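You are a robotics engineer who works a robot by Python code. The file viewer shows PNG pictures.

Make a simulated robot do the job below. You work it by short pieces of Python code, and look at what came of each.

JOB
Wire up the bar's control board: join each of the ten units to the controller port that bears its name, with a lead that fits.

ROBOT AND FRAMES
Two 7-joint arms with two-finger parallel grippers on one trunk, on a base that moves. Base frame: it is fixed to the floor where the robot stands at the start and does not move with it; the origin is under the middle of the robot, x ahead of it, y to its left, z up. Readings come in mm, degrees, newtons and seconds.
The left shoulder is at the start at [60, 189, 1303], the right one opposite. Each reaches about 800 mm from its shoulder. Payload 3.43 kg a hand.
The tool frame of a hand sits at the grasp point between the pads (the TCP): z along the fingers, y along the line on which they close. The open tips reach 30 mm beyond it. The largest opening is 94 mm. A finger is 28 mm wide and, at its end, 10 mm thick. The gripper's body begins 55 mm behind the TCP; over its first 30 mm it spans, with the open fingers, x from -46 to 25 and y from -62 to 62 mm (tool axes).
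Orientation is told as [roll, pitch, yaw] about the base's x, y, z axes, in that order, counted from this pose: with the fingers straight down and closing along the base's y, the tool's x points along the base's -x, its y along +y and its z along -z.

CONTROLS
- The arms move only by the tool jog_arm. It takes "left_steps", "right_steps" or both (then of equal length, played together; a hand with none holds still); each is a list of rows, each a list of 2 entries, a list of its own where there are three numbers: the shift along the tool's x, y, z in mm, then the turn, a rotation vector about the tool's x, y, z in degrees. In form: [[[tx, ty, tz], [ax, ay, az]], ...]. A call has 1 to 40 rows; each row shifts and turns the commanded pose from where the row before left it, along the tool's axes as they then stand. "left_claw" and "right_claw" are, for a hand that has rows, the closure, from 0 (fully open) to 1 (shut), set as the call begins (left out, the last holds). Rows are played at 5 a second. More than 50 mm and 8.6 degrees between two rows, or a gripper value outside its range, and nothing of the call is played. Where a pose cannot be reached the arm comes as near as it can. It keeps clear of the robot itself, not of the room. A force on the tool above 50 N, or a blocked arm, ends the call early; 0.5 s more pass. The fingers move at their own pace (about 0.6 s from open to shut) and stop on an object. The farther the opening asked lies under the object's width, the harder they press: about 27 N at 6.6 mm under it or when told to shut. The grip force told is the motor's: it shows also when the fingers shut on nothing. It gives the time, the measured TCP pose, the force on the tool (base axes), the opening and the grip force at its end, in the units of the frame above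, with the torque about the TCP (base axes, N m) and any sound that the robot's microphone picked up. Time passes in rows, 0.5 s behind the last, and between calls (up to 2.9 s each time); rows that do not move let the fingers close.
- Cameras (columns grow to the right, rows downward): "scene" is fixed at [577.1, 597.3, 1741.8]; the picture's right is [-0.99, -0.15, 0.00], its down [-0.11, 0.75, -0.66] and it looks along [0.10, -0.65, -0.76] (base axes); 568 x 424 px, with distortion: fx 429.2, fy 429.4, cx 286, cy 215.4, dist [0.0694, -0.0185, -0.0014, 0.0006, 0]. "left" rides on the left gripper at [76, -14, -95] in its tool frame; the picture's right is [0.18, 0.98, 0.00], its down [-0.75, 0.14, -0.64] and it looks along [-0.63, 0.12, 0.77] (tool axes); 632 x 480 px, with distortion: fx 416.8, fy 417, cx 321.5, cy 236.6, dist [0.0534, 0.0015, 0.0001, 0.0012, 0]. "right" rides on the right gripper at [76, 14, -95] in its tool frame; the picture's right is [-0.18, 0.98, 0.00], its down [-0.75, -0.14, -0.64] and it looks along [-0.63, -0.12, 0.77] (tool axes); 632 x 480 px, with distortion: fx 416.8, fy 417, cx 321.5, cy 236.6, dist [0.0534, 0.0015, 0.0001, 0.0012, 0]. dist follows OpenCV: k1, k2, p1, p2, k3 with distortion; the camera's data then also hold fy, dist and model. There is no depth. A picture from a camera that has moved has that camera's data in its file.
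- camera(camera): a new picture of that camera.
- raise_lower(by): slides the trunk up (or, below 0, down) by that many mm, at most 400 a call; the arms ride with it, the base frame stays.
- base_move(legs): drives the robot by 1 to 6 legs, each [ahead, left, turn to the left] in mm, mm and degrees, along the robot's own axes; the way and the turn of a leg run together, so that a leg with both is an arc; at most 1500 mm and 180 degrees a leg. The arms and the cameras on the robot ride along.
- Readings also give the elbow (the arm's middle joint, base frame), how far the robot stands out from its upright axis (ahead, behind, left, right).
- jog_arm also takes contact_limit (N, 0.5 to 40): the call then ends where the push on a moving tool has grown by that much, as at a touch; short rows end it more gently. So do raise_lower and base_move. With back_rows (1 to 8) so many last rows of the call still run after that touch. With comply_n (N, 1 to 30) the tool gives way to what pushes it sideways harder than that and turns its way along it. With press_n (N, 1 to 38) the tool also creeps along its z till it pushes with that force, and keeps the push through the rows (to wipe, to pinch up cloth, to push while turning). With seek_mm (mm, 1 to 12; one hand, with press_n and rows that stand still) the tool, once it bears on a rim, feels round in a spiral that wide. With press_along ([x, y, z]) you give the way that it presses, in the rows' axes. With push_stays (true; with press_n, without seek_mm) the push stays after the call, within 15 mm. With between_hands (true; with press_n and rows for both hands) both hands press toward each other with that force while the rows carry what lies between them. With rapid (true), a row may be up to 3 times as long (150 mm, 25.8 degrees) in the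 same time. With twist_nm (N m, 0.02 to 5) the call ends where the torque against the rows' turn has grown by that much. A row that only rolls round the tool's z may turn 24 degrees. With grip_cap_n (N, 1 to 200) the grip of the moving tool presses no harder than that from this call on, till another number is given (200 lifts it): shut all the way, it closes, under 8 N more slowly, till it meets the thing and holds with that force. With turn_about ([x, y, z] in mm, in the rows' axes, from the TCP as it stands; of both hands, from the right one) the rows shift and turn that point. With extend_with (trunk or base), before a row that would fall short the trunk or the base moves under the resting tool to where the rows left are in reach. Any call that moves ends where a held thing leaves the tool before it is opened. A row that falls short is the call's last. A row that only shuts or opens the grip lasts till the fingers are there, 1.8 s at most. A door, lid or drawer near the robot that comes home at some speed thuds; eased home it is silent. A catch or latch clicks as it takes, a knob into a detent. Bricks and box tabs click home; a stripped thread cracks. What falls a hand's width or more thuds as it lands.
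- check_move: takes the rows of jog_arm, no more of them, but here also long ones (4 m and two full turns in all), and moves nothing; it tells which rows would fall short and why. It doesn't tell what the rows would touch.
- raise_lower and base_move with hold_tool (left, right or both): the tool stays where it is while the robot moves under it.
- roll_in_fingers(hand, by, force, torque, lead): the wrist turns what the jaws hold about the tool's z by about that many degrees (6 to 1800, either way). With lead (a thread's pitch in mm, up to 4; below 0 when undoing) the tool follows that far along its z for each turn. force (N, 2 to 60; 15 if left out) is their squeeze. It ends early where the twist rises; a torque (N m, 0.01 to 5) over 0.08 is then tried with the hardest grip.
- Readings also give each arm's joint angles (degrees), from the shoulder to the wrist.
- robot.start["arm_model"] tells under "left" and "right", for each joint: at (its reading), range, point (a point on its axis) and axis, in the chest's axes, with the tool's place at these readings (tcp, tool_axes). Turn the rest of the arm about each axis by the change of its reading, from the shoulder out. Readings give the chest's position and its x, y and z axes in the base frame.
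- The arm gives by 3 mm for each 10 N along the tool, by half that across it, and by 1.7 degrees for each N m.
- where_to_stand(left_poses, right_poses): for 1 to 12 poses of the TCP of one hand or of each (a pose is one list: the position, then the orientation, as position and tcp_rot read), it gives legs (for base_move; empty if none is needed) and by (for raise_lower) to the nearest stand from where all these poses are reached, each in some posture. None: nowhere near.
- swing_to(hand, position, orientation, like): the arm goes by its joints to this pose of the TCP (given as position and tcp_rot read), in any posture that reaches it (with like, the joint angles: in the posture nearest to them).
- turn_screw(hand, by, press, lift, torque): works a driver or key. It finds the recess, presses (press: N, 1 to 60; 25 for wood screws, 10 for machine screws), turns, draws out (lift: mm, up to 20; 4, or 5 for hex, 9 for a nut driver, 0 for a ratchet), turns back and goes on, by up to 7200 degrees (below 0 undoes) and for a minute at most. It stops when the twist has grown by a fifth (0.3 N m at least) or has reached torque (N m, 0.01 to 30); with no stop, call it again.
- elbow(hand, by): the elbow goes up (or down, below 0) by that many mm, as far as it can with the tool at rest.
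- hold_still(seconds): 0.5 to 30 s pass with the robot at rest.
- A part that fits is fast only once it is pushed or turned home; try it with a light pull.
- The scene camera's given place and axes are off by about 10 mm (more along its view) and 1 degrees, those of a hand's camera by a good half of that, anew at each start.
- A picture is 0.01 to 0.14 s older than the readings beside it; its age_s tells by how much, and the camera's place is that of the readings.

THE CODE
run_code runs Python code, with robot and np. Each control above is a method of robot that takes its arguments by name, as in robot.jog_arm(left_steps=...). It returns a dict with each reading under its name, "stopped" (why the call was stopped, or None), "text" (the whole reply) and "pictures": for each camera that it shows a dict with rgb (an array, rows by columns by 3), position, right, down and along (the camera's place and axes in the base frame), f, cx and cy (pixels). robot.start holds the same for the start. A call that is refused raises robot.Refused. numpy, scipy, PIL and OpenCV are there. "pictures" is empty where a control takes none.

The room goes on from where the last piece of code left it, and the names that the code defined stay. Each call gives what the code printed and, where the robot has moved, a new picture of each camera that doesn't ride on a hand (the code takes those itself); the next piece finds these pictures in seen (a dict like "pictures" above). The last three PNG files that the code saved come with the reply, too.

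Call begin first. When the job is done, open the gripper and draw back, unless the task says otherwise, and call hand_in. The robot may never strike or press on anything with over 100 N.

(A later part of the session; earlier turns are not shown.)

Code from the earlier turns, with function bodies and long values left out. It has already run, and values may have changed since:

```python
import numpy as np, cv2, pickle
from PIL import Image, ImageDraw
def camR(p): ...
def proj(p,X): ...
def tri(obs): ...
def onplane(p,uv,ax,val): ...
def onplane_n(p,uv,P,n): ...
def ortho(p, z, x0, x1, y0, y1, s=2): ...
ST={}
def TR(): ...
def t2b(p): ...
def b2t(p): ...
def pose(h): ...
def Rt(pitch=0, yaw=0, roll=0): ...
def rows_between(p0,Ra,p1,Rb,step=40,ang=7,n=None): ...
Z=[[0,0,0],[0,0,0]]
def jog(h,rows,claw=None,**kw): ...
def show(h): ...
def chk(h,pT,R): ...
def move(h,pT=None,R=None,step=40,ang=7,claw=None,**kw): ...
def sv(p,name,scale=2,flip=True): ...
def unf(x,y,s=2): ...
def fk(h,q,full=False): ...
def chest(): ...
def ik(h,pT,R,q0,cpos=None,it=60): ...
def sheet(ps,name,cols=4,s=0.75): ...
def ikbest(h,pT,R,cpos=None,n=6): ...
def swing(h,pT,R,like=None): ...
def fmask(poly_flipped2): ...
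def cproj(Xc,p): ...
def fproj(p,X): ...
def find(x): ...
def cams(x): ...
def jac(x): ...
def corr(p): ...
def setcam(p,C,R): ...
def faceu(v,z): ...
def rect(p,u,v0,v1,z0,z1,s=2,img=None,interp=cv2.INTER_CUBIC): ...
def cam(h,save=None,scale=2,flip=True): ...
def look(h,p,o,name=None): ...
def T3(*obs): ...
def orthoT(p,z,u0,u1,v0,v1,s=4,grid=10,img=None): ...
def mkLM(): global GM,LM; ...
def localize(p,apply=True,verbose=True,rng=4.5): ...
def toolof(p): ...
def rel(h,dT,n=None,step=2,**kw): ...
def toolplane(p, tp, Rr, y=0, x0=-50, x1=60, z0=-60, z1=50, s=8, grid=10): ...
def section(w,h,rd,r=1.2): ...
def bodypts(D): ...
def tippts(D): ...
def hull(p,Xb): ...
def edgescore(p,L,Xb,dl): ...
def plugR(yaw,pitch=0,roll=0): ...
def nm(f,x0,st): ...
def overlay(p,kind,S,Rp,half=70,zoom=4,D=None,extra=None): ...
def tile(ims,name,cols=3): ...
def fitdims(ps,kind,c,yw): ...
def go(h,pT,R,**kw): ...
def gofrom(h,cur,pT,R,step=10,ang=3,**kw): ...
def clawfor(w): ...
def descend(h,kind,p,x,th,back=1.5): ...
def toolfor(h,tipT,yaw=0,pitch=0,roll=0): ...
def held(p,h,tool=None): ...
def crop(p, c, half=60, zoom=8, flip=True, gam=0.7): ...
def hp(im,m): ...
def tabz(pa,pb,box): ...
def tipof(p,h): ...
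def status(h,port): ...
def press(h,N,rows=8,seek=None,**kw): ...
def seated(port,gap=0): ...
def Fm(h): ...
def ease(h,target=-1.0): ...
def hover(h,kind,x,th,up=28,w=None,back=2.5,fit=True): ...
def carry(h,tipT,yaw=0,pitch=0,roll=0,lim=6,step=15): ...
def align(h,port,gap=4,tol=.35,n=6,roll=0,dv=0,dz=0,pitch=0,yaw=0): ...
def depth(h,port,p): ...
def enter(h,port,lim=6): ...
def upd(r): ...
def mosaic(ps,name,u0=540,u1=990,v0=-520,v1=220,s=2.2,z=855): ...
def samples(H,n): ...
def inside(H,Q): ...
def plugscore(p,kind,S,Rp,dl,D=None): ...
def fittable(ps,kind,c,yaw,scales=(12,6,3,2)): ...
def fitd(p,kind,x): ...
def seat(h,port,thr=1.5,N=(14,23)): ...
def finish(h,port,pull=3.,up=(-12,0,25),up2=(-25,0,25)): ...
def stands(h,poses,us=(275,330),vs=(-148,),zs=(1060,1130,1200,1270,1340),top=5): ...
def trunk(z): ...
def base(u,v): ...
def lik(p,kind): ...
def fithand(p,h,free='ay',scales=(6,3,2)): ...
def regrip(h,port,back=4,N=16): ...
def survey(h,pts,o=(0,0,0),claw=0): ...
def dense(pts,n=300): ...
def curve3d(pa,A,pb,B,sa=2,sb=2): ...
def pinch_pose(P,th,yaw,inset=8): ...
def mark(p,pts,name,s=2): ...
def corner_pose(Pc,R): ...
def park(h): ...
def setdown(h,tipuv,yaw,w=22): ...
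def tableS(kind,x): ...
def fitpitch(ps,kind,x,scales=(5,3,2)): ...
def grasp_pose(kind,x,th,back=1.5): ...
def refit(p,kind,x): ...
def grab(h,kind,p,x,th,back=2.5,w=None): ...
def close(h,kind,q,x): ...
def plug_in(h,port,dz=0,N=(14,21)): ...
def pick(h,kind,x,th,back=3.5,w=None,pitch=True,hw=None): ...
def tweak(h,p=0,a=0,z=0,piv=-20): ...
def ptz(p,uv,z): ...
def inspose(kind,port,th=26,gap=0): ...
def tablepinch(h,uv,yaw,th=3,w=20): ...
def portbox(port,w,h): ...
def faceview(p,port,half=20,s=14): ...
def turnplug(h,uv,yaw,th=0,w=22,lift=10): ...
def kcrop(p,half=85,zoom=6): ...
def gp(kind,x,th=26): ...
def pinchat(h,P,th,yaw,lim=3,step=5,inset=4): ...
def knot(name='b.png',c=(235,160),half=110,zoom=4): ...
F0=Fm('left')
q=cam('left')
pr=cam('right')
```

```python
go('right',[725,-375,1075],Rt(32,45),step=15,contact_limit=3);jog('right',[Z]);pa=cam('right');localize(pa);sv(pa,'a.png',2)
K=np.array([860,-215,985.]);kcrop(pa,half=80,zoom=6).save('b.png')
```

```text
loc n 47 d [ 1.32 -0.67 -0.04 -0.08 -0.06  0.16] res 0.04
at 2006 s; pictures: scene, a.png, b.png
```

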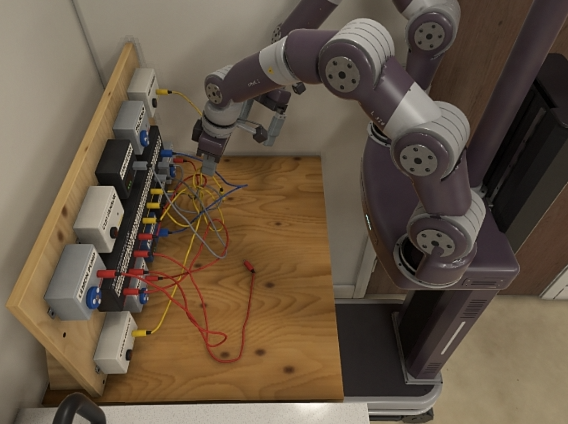

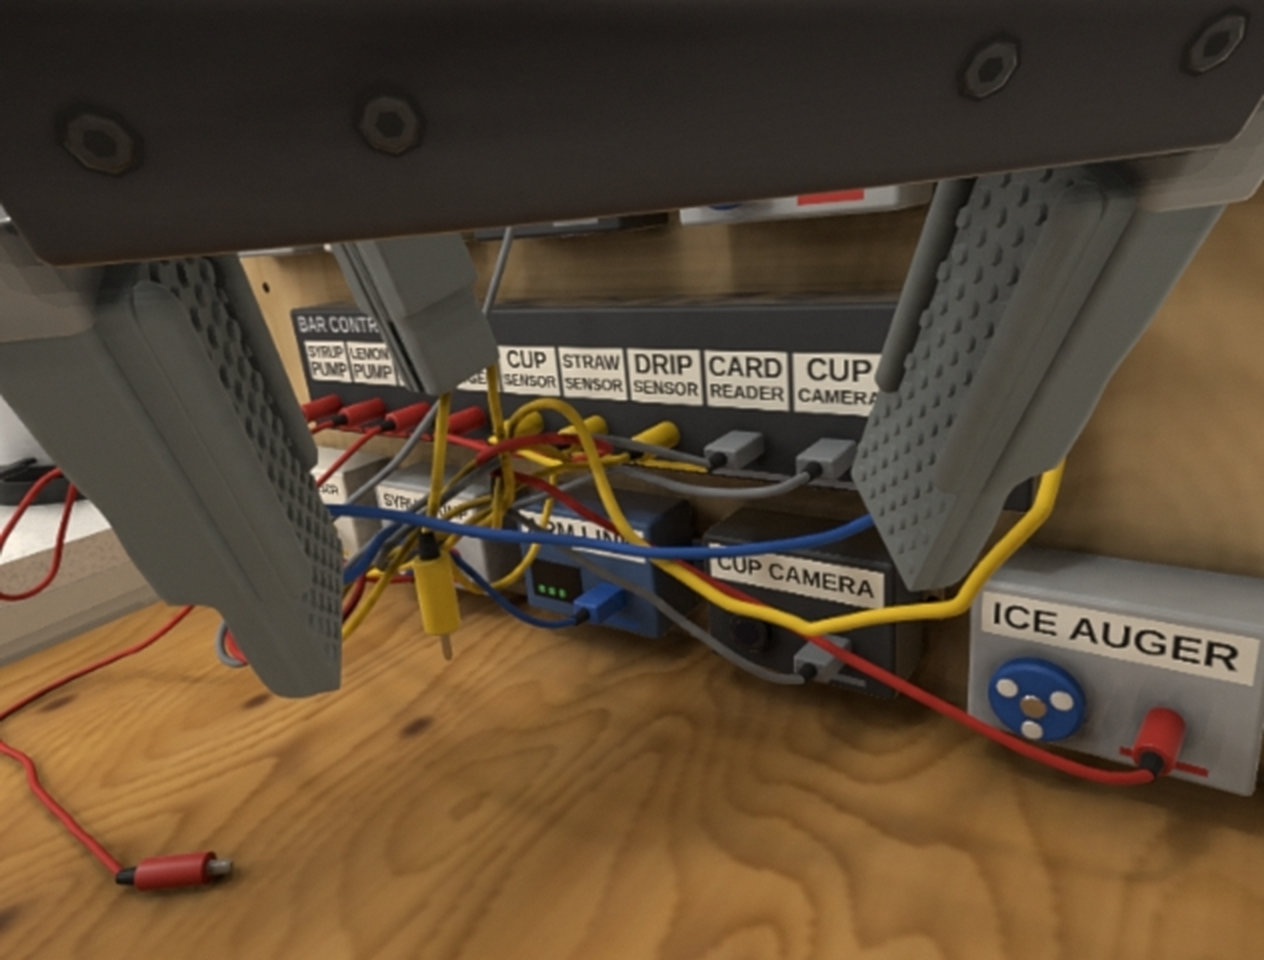

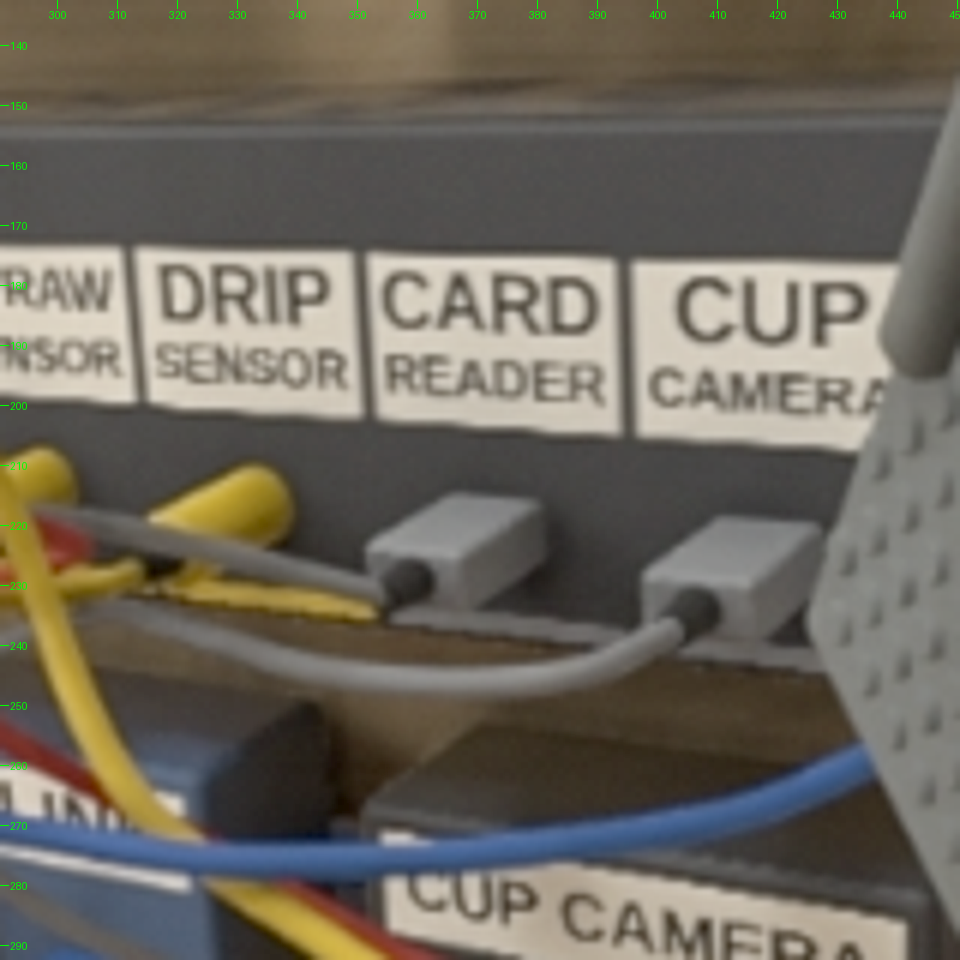

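```python
crop(pa,(245,245),half=60,zoom=8).save('a.png')
go('right',[760,-400,1060],Rt(30,62),step=12,contact_limit=3);jog('right',[Z]);pb=cam('right');localize(pb);sv(pb,'b.png',2)
```

```text
loc n 34 d [ 1.48 -0.1  -0.37 -0.07 -0.05  0.11] res 0.03
at 2009 s; hardest press of base, trunk or arm so far: 44 N; pictures: scene, a.png, b.png
```

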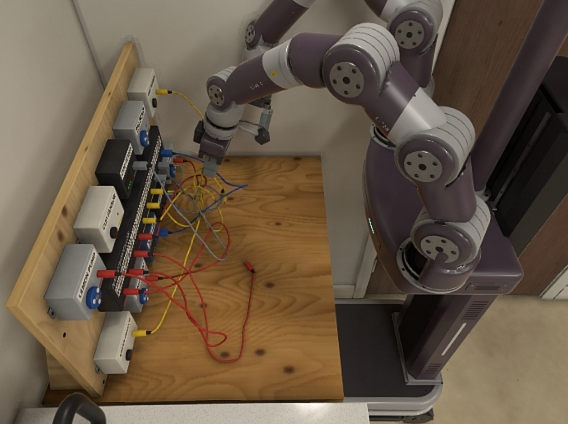

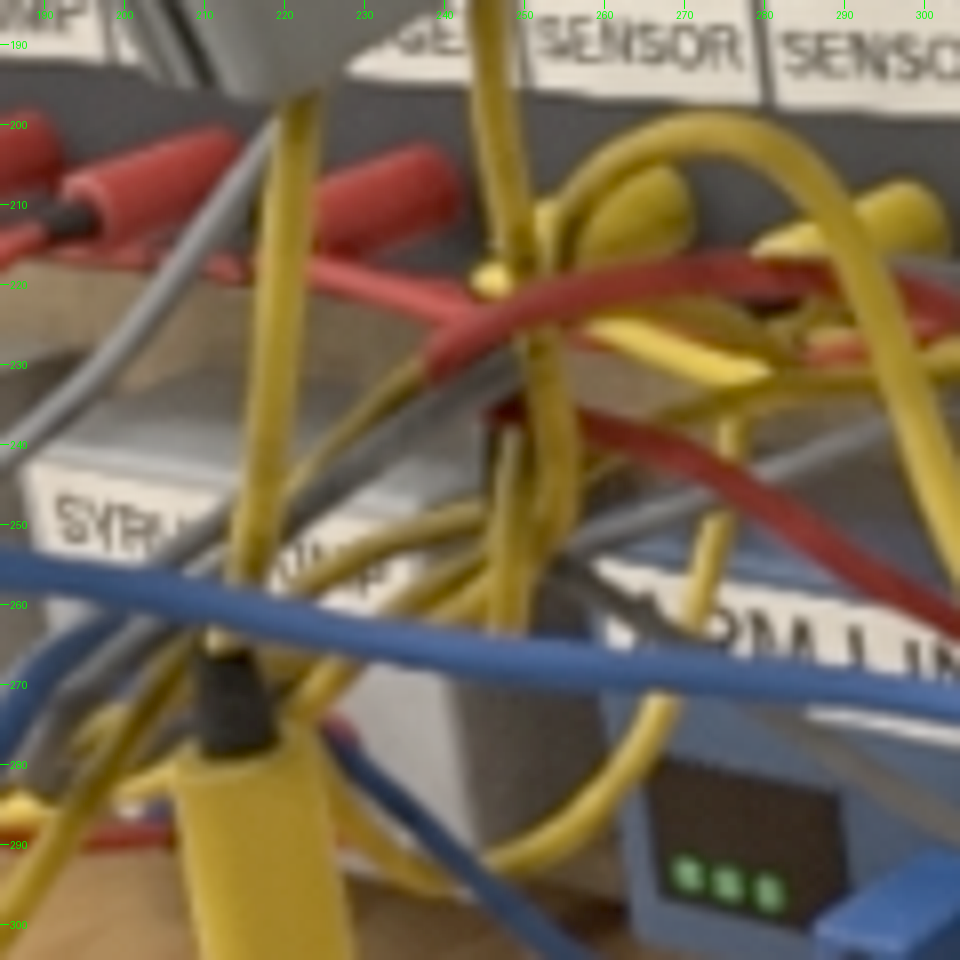

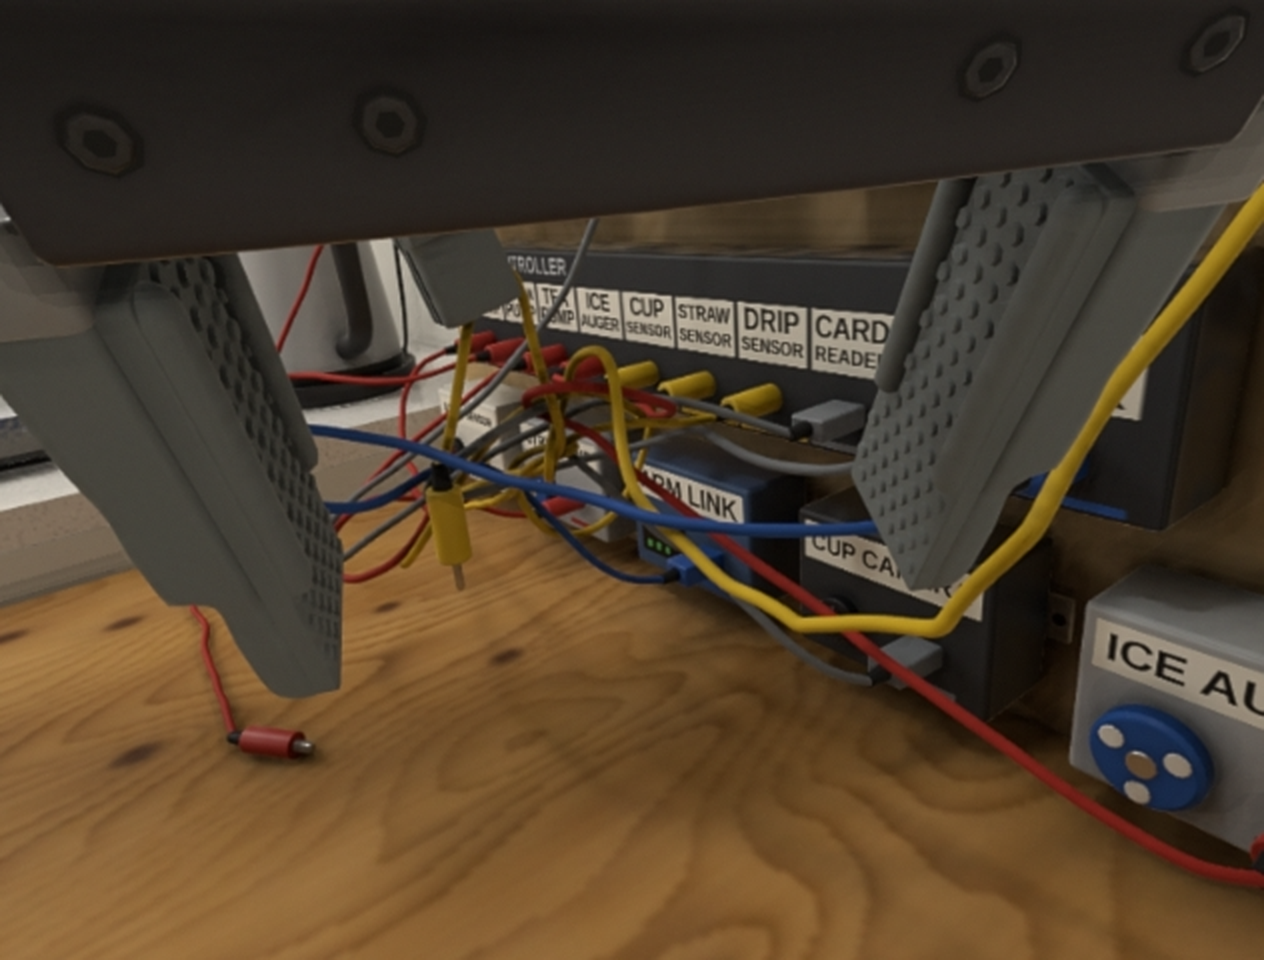

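```python
show('right');print(b2t(ST['right_elbow']))
pr_,Rr_=pose('right');print('wrist axis pts',[b2t(pr_-Rr_[:,2]*d).round() for d in(100,150,200,250)])
go('right',[735,-375,1065],Rt(24,35),step=12);go('right',[690,-360,1060],Rt(20,25),step=15);show('right');show('left')
```

```text
right T [ 756.08 -390.79 1061.1 ] rpyT [ -0.3 -29.8  62.5] F [-0.08  0.11 -0.3 ] w 94.3 g 0.0 j [22.6, 8.5, 34.6, 97.9, 44.3, 45.9, -118.7] t 2008.7
[ 532.37 -414.79 1425.6 ]
wrist axis pts [array([ 733., -435., 1148.]), array([ 721., -457., 1191.]), array([ 709., -478., 1235.]), array([ 698., -500., 1278.])]
right T [ 692.77 -360.92 1061.4 ] rpyT [ -0.4 -19.8  25. ] F [-0.79  0.13  0.9 ] w 94.3 g 0.1 j [7.8, -8.5, 28.2, 125.8, 31.5, 20.2, -61.3] t 2011.2
left T [ 820.94 -222.87 1086.5 ] rpyT [ -0.2 -16.  -11.8] F [ 0.86 -0.34 -2.2 ] w 2.9 g 27.2 j [-31.4, 23.1, 20.8, 78.5, -7.8, 42.5, 24.9] t 2011.2
at 2011 s; hardest press of base, trunk or arm so far: 46 N; pictures: scene
```

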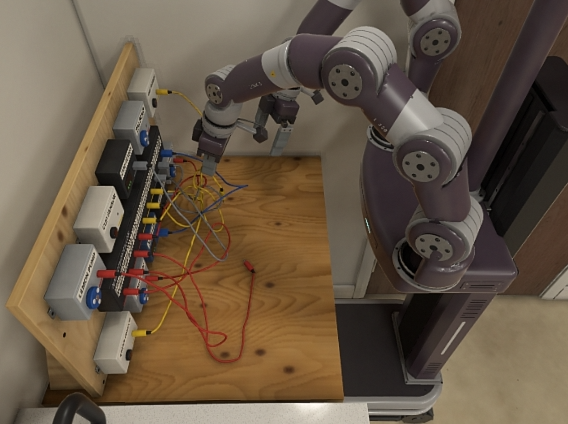

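```python
_chk0=globals().get('_chk0',chk)
def chk(h,pT,R):
    z=b2t(R[:,2]);vmin=min((np.array(pT,float)-z*d)[1] for d in(60,130,200,260))
    if vmin<-445: return 'too near the side wall: %.0f'%vmin
    return _chk0(h,pT,R)
go('right',[660,-390,1050],Rt(20,10),step=15)
for P_,th in(([835,-245,1062],18),([838,-265,1060],20),([840,-285,1055],22)):
    if not pinchat('left',P_,th,-20,lim=2.): break
    if np.linalg.norm(Fm('left')-F0)>3.8: break
q=cam('left');sv(q,'h.png',1.5);pr=cam('right');sv(pr,'b.png',2)
```

```text
at [ 836. -245. 1062.] F [-0.29  0.97 -2.4 ] 2.6 w 2.9
 at [ 839. -265. 1060.] F [-0.43  1.13 -1.83] 2.19 w 2.9
 at [ 840. -283. 1056.] F [-0.42  1.41 -1.86] 2.37 w 2.9
at 2021 s; hardest press of base, trunk or arm so far: 46 N; pictures: scene, h.png, b.png
```

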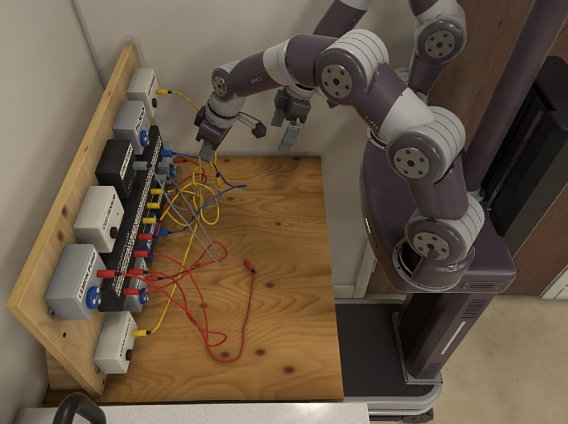

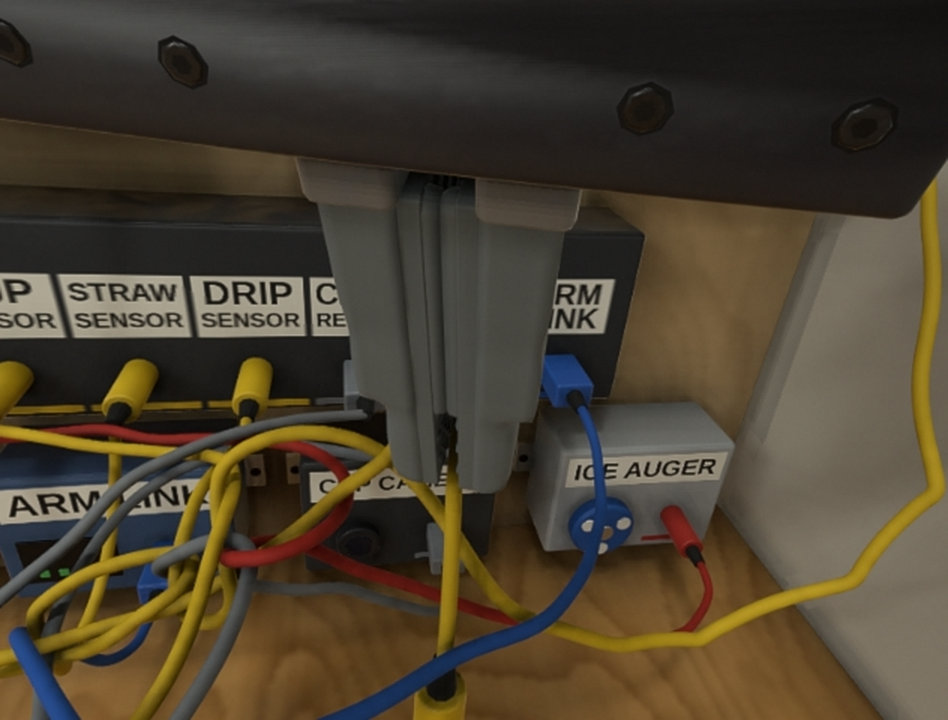

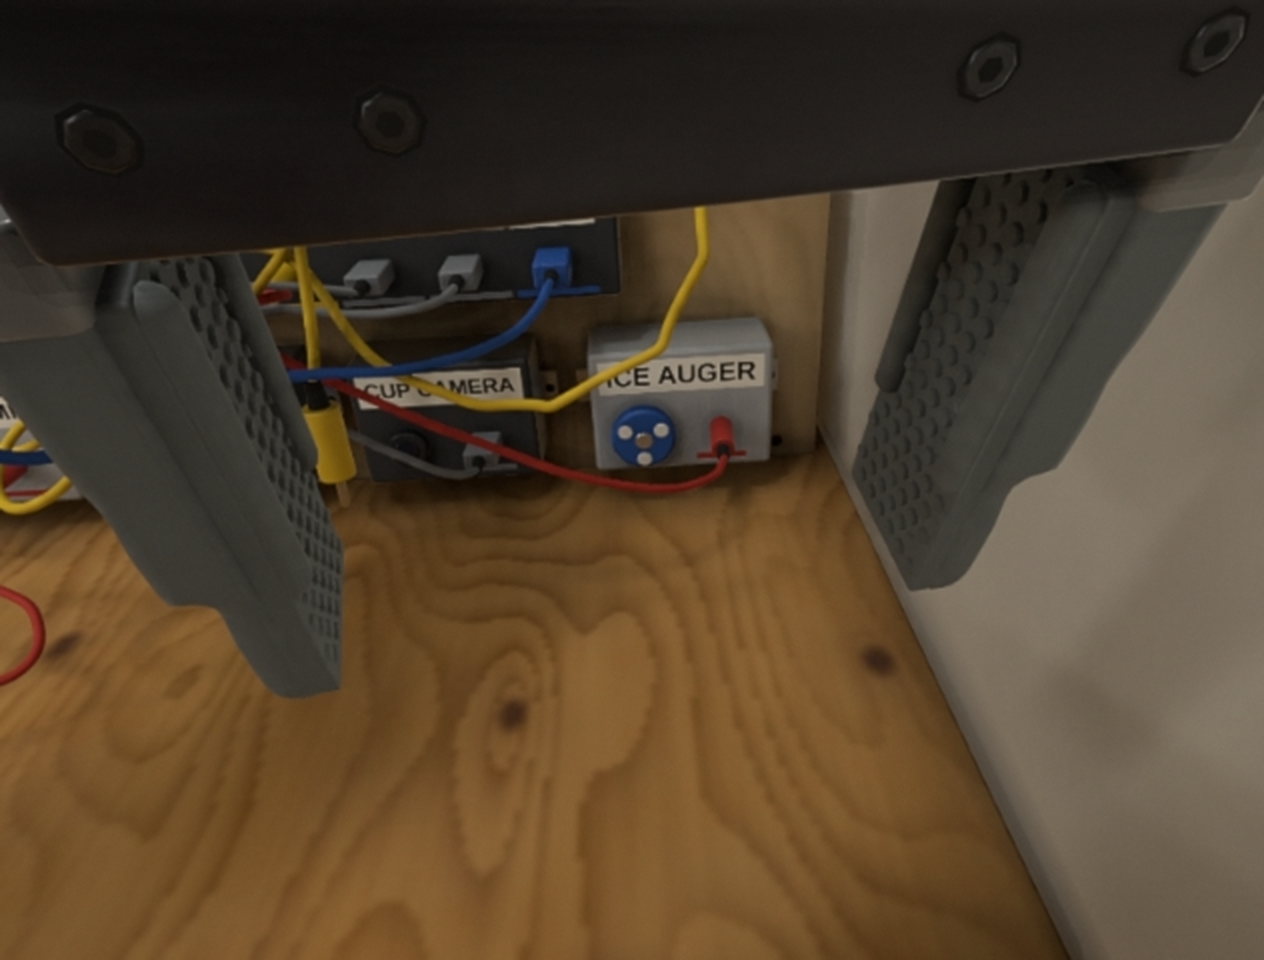

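```python
go('right',[620,-400,1040],Rt(8,0),step=15)
for P_,th in(([840,-300,1068],25),([840,-312,1084],28),([840,-322,1102],32)):
    if not pinchat('left',P_,th,-24,lim=2.): break
    if np.linalg.norm(Fm('left')-F0)>3.8: break
q=cam('left');sv(q,'h.png',2);show('left')
```

```text
at [ 840. -301. 1068.] F [-0.87  1.6  -1.2 ] 2.18 w 2.9
 at [ 841. -312. 1083.] F [-0.48  1.83 -2.33] 3.0 w 2.9
 at [ 839. -321. 1102.] F [-0.14  2.37 -2.84] 3.7 w 2.9
left T [ 826.8  -315.63 1123.9 ] rpyT [ -0.3 -31.9 -23.9] F [ 0.12  2.01 -2.5 ] w 2.9 g 27.2 j [-40.5, 22.6, 21.2, 75.2, -16.5, 31.1, 28.6] t 2030.2
at 2030 s; hardest press of base, trunk or arm so far: 46 N; pictures: scene, h.png
```

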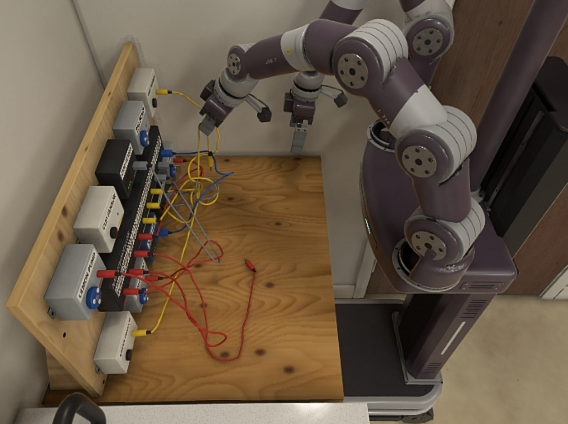

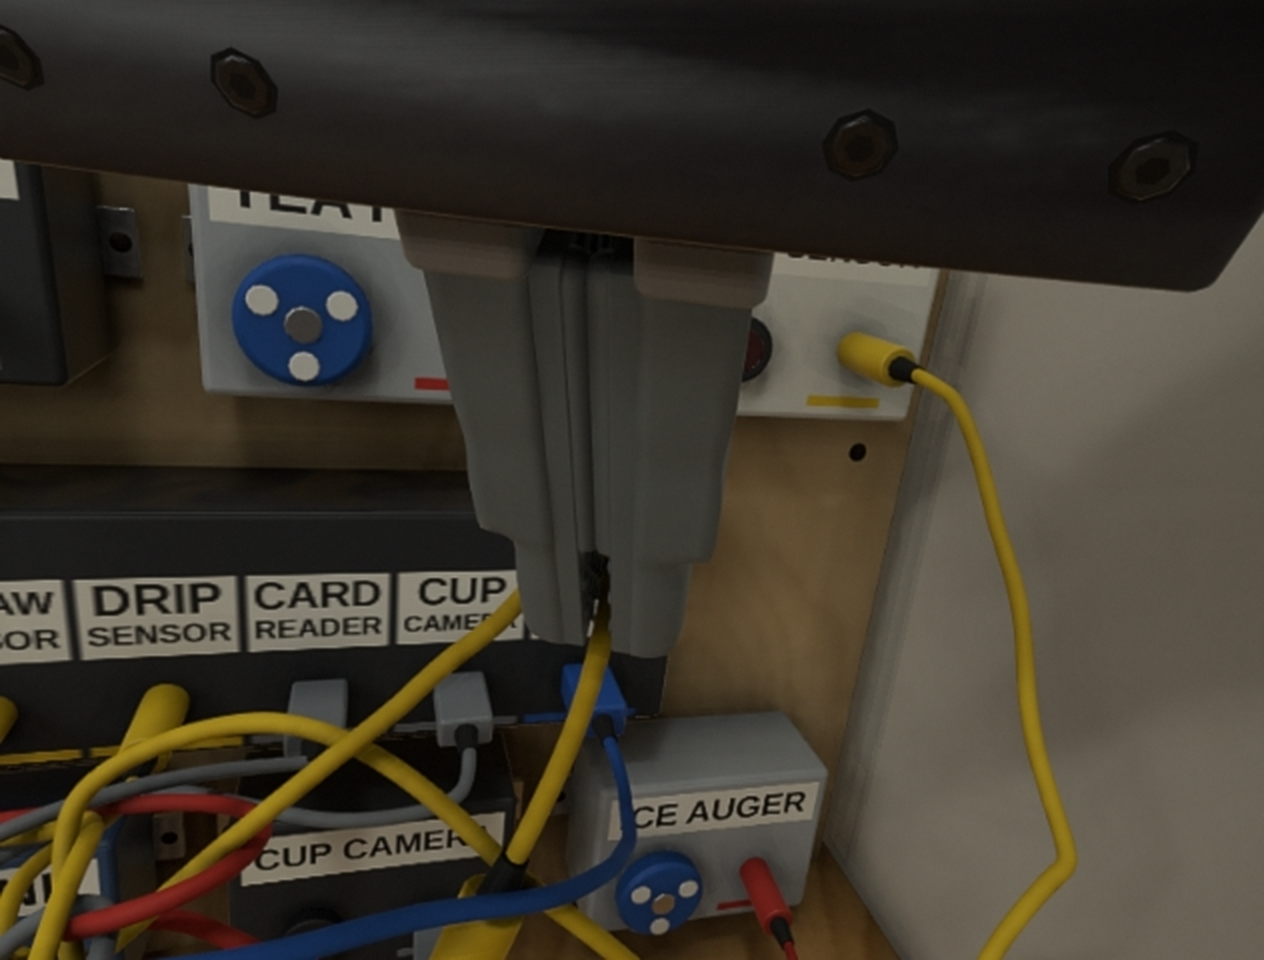

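```python
go('right',[680,-350,1020],Rt(24,32),step=15,contact_limit=4);jog('right',[Z]);pa=cam('right');localize(pa);sv(pa,'a.png',2);crop(pa,(290,150),half=100,zoom=5).save('b.png')
sc=robot.camera(camera='scene')['pictures']['scene'];Image.fromarray(sc['rgb'][110:290,130:290]).resize((960,1080),Image.BICUBIC).save('c.png')
```

```text
loc n 3 d [ 0.18 -0.16  1.34 -0.09 -0.02 -0.02] res 0.07
at 2034 s; hardest press of base, trunk or arm so far: 46 N; pictures: scene, a.png, b.png, c.png
```

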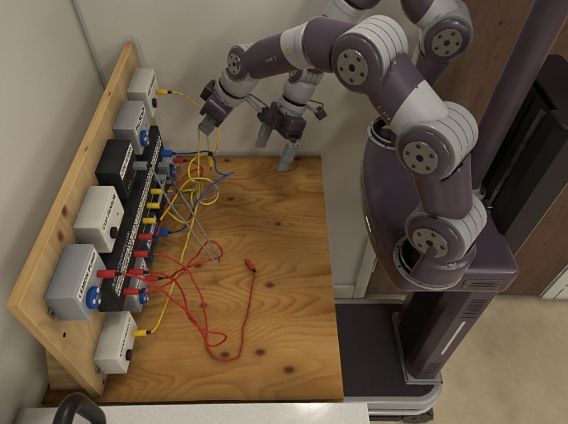

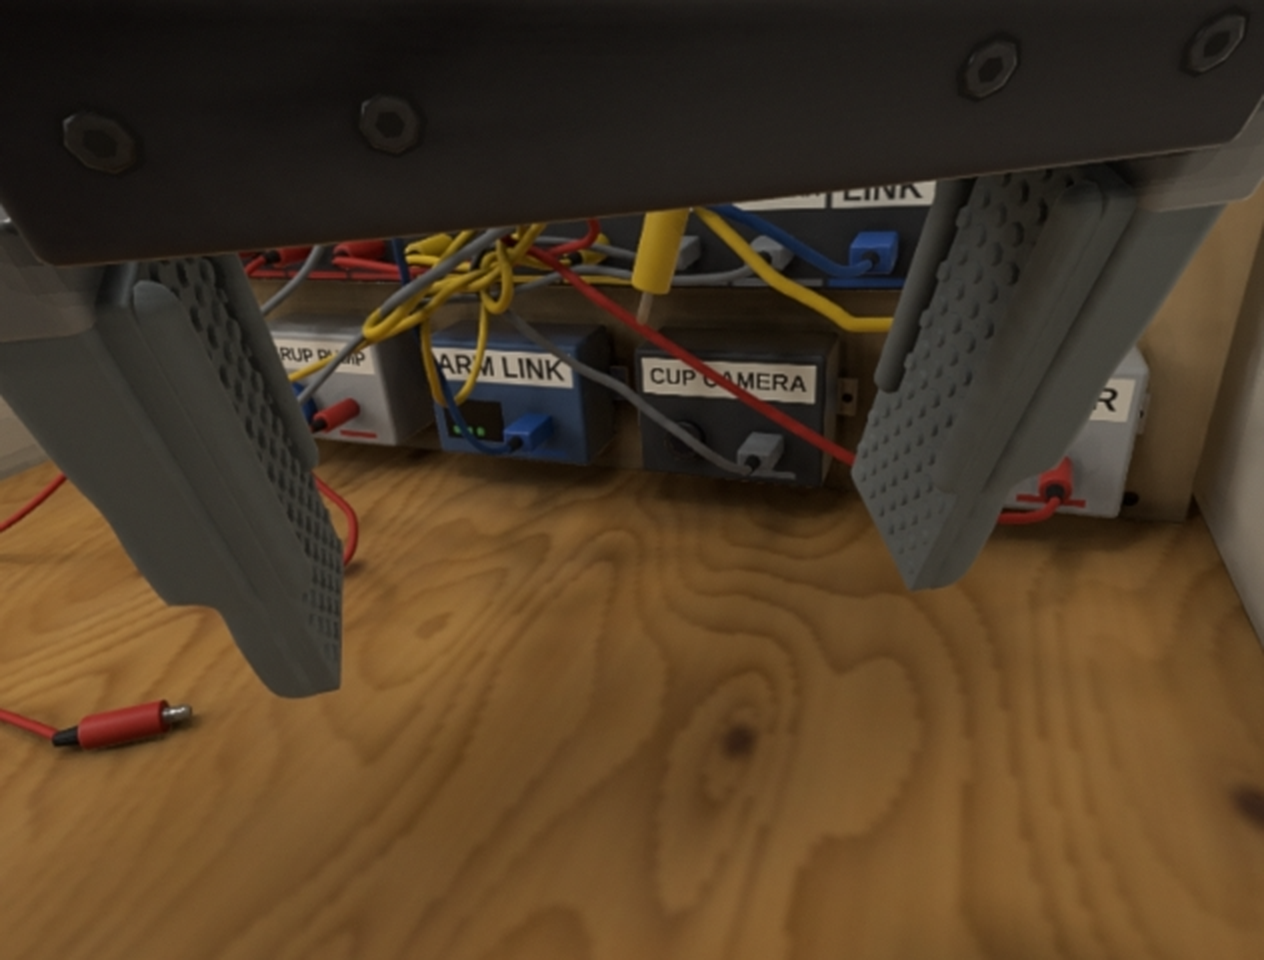

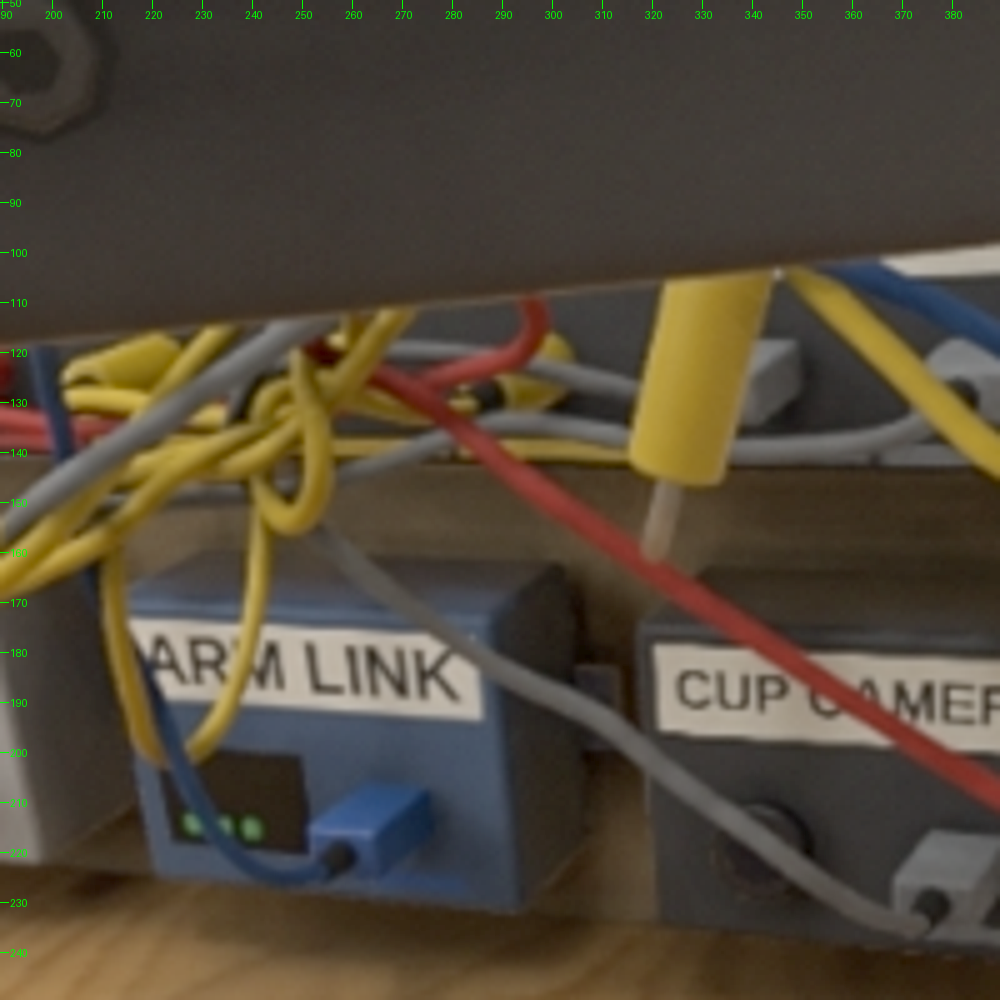

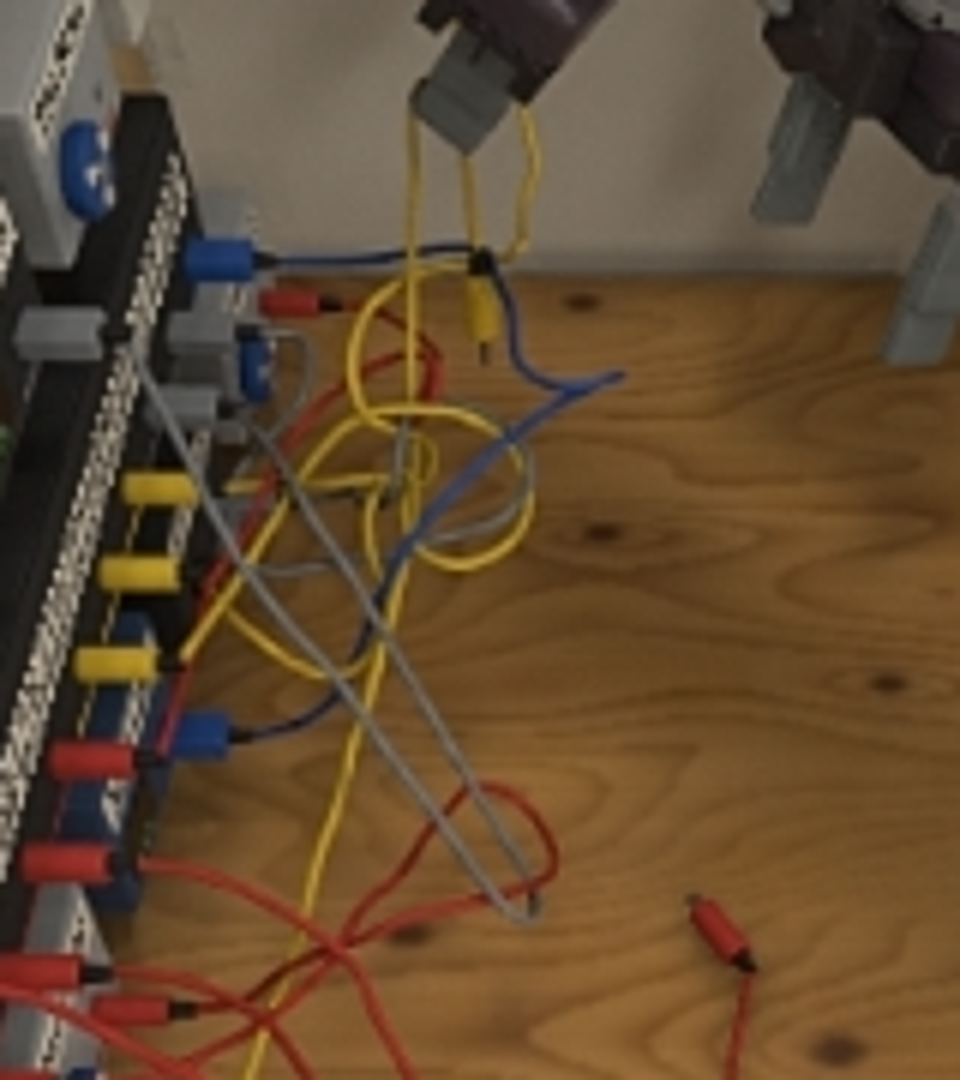

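```python
go('right',[630,-380,1030],Rt(20,15),step=15)
pinchat('left',[865,-318,1098],30,-24,lim=2.);q=cam('left');sv(q,'a.png',1.5)
pinchat('left',[868,-340,1092],32,-28,lim=2.)
q=cam('left');sv(q,'h.png',1.5)
def scz(name='c.png'):
    sc=robot.camera(camera='scene')['pictures']['scene'];Image.fromarray(sc['rgb'][110:290,130:290]).resize((960,1080),Image.BICUBIC).save(name)
scz()
```

```text
at [ 864. -318. 1097.] F [-0.71  1.37 -1.63] 2.25 w 2.9
 at [ 869. -340. 1094.] F [-0.74  2.91 -2.1 ] 3.67 w 2.9
at 2040 s; hardest press of base, trunk or arm so far: 46 N; pictures: scene, a.png, h.png, c.png
```

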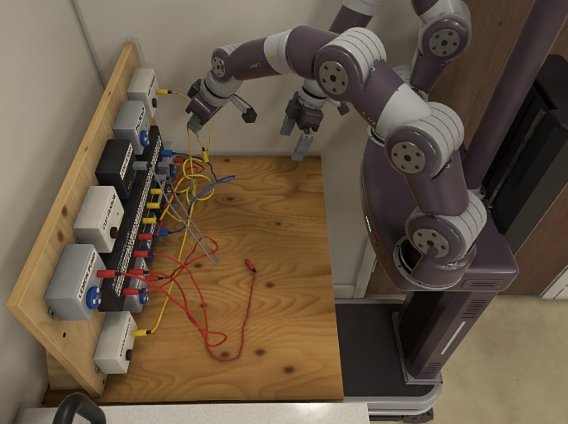

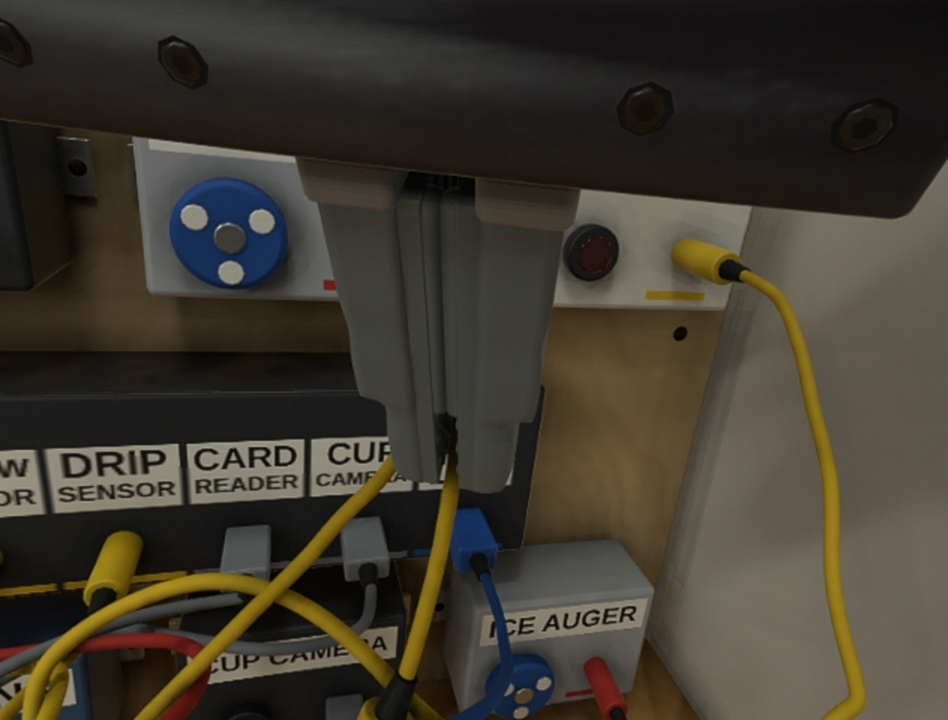

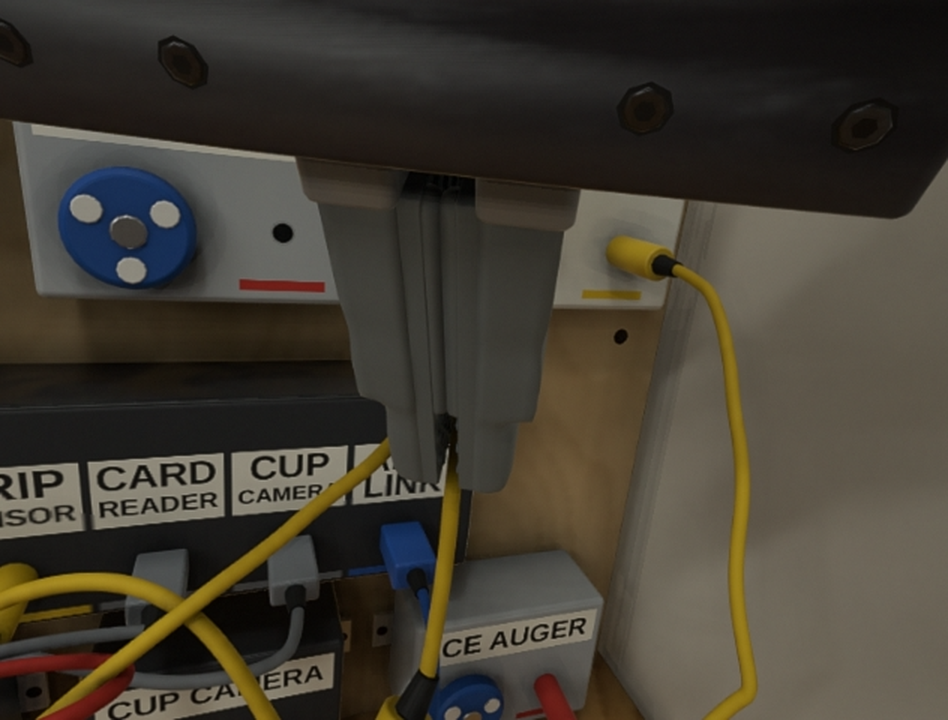

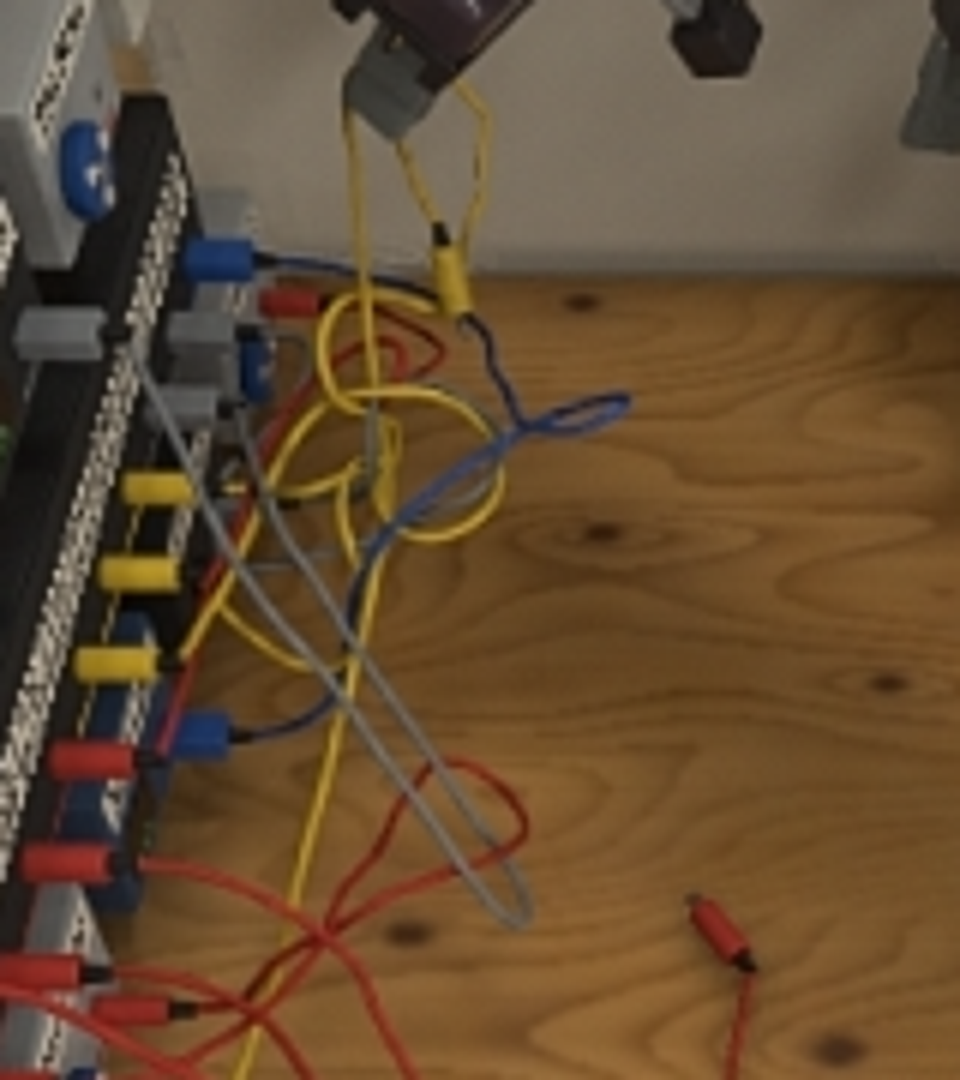

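```python
for P_,th in(([868,-352,1094],33),([868,-364,1094],34),([868,-376,1096],35)):
    if not pinchat('left',P_,th,-32,lim=2.,step=3): break
    if np.linalg.norm(Fm('left')-F0)>4.6: break
q=cam('left');sv(q,'h.png',1.5);scz()
```

```text
at [ 869. -354. 1092.] F [-0.71  3.22 -2.2 ] 3.97 w 2.9
 at [ 869. -362. 1095.] F [-0.61  2.99 -2.2 ] 3.76 w 2.9
 at [ 865. -376. 1094.] F [-0.65  3.95 -2.34] 4.64 w 2.9
at 2049 s; hardest press of base, trunk or arm so far: 46 N; pictures: scene, h.png, c.png
```

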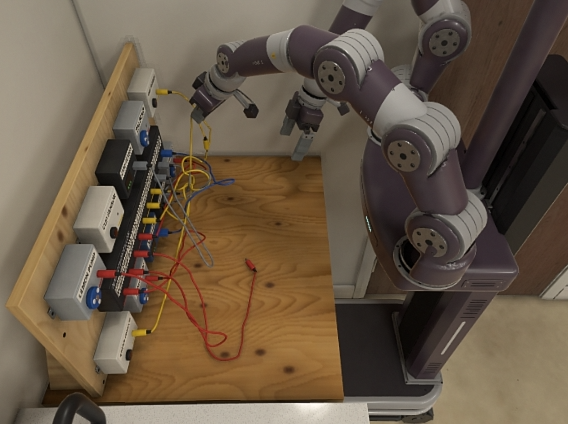

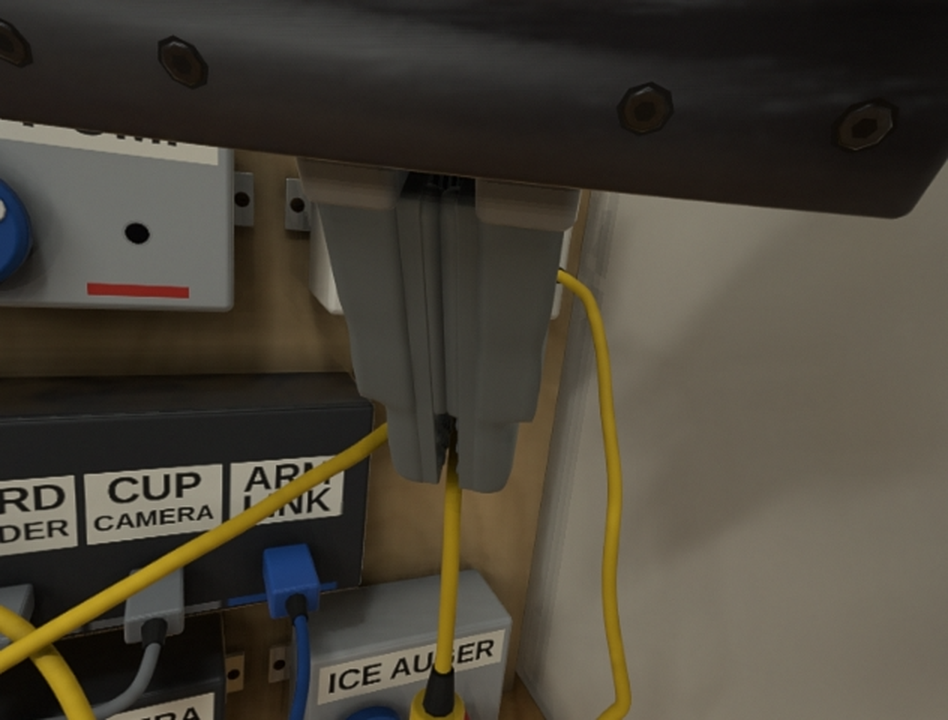

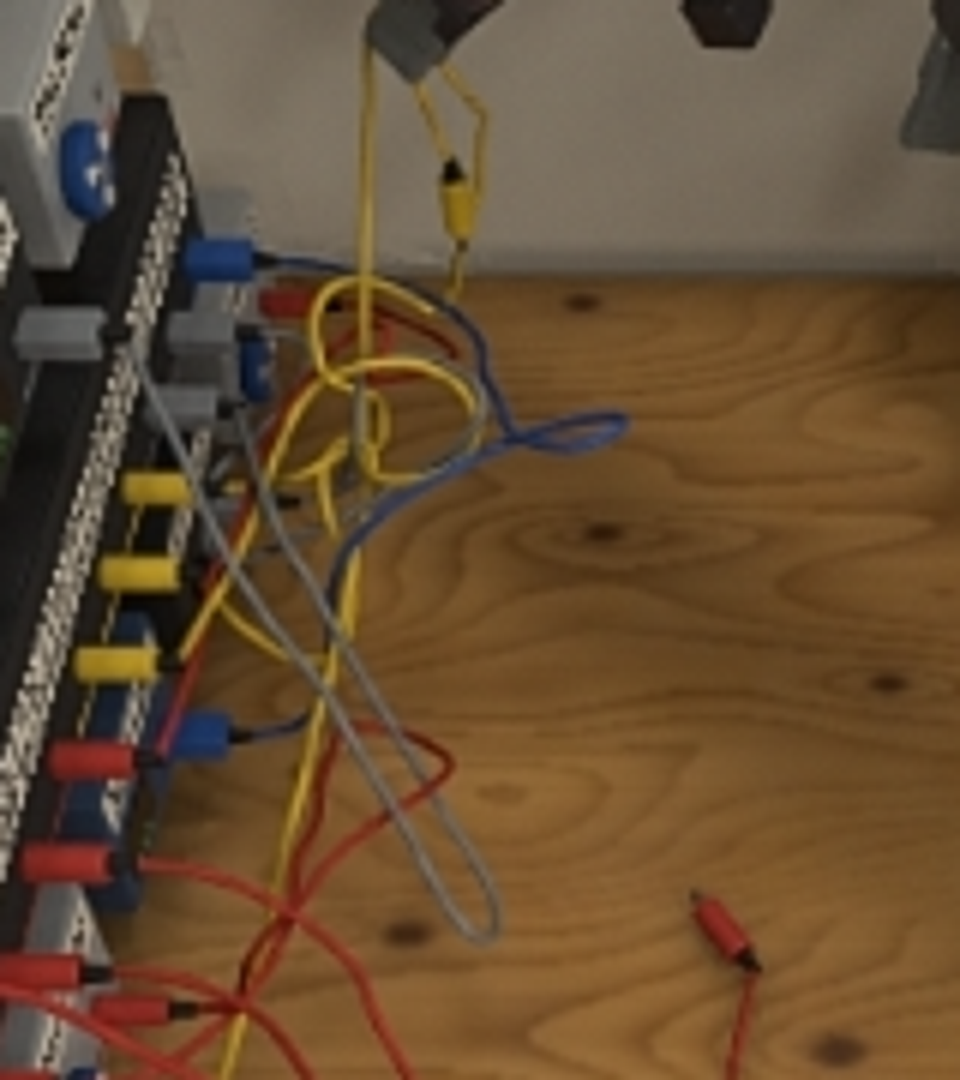

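```python
for P_,th,yw in(([865,-320,1105],30,-25),([860,-250,1125],28,-15),([858,-190,1130],26,-8),([860,-145,1122],26,0)):
    if not pinchat('left',P_,th,yw,lim=2.,step=8): break
q=cam('left');sv(q,'h.png',1.5);scz()
```

```text
at [ 865. -321. 1106.] F [-0.54 -0.35 -0.31] 0.72 w 3.0
 at [ 861. -249. 1125.] F [-0.5  -0.22 -0.31] 0.63 w 3.0
 at [ 856. -191. 1130.] F [-0.5  -0.24 -0.31] 0.64 w 3.0
 at [ 860. -145. 1122.] F [-0.74 -0.88 -0.94] 1.48 w 3.0
at 2063 s; hardest press of base, trunk or arm so far: 46 N; pictures: scene, h.png, c.png
```

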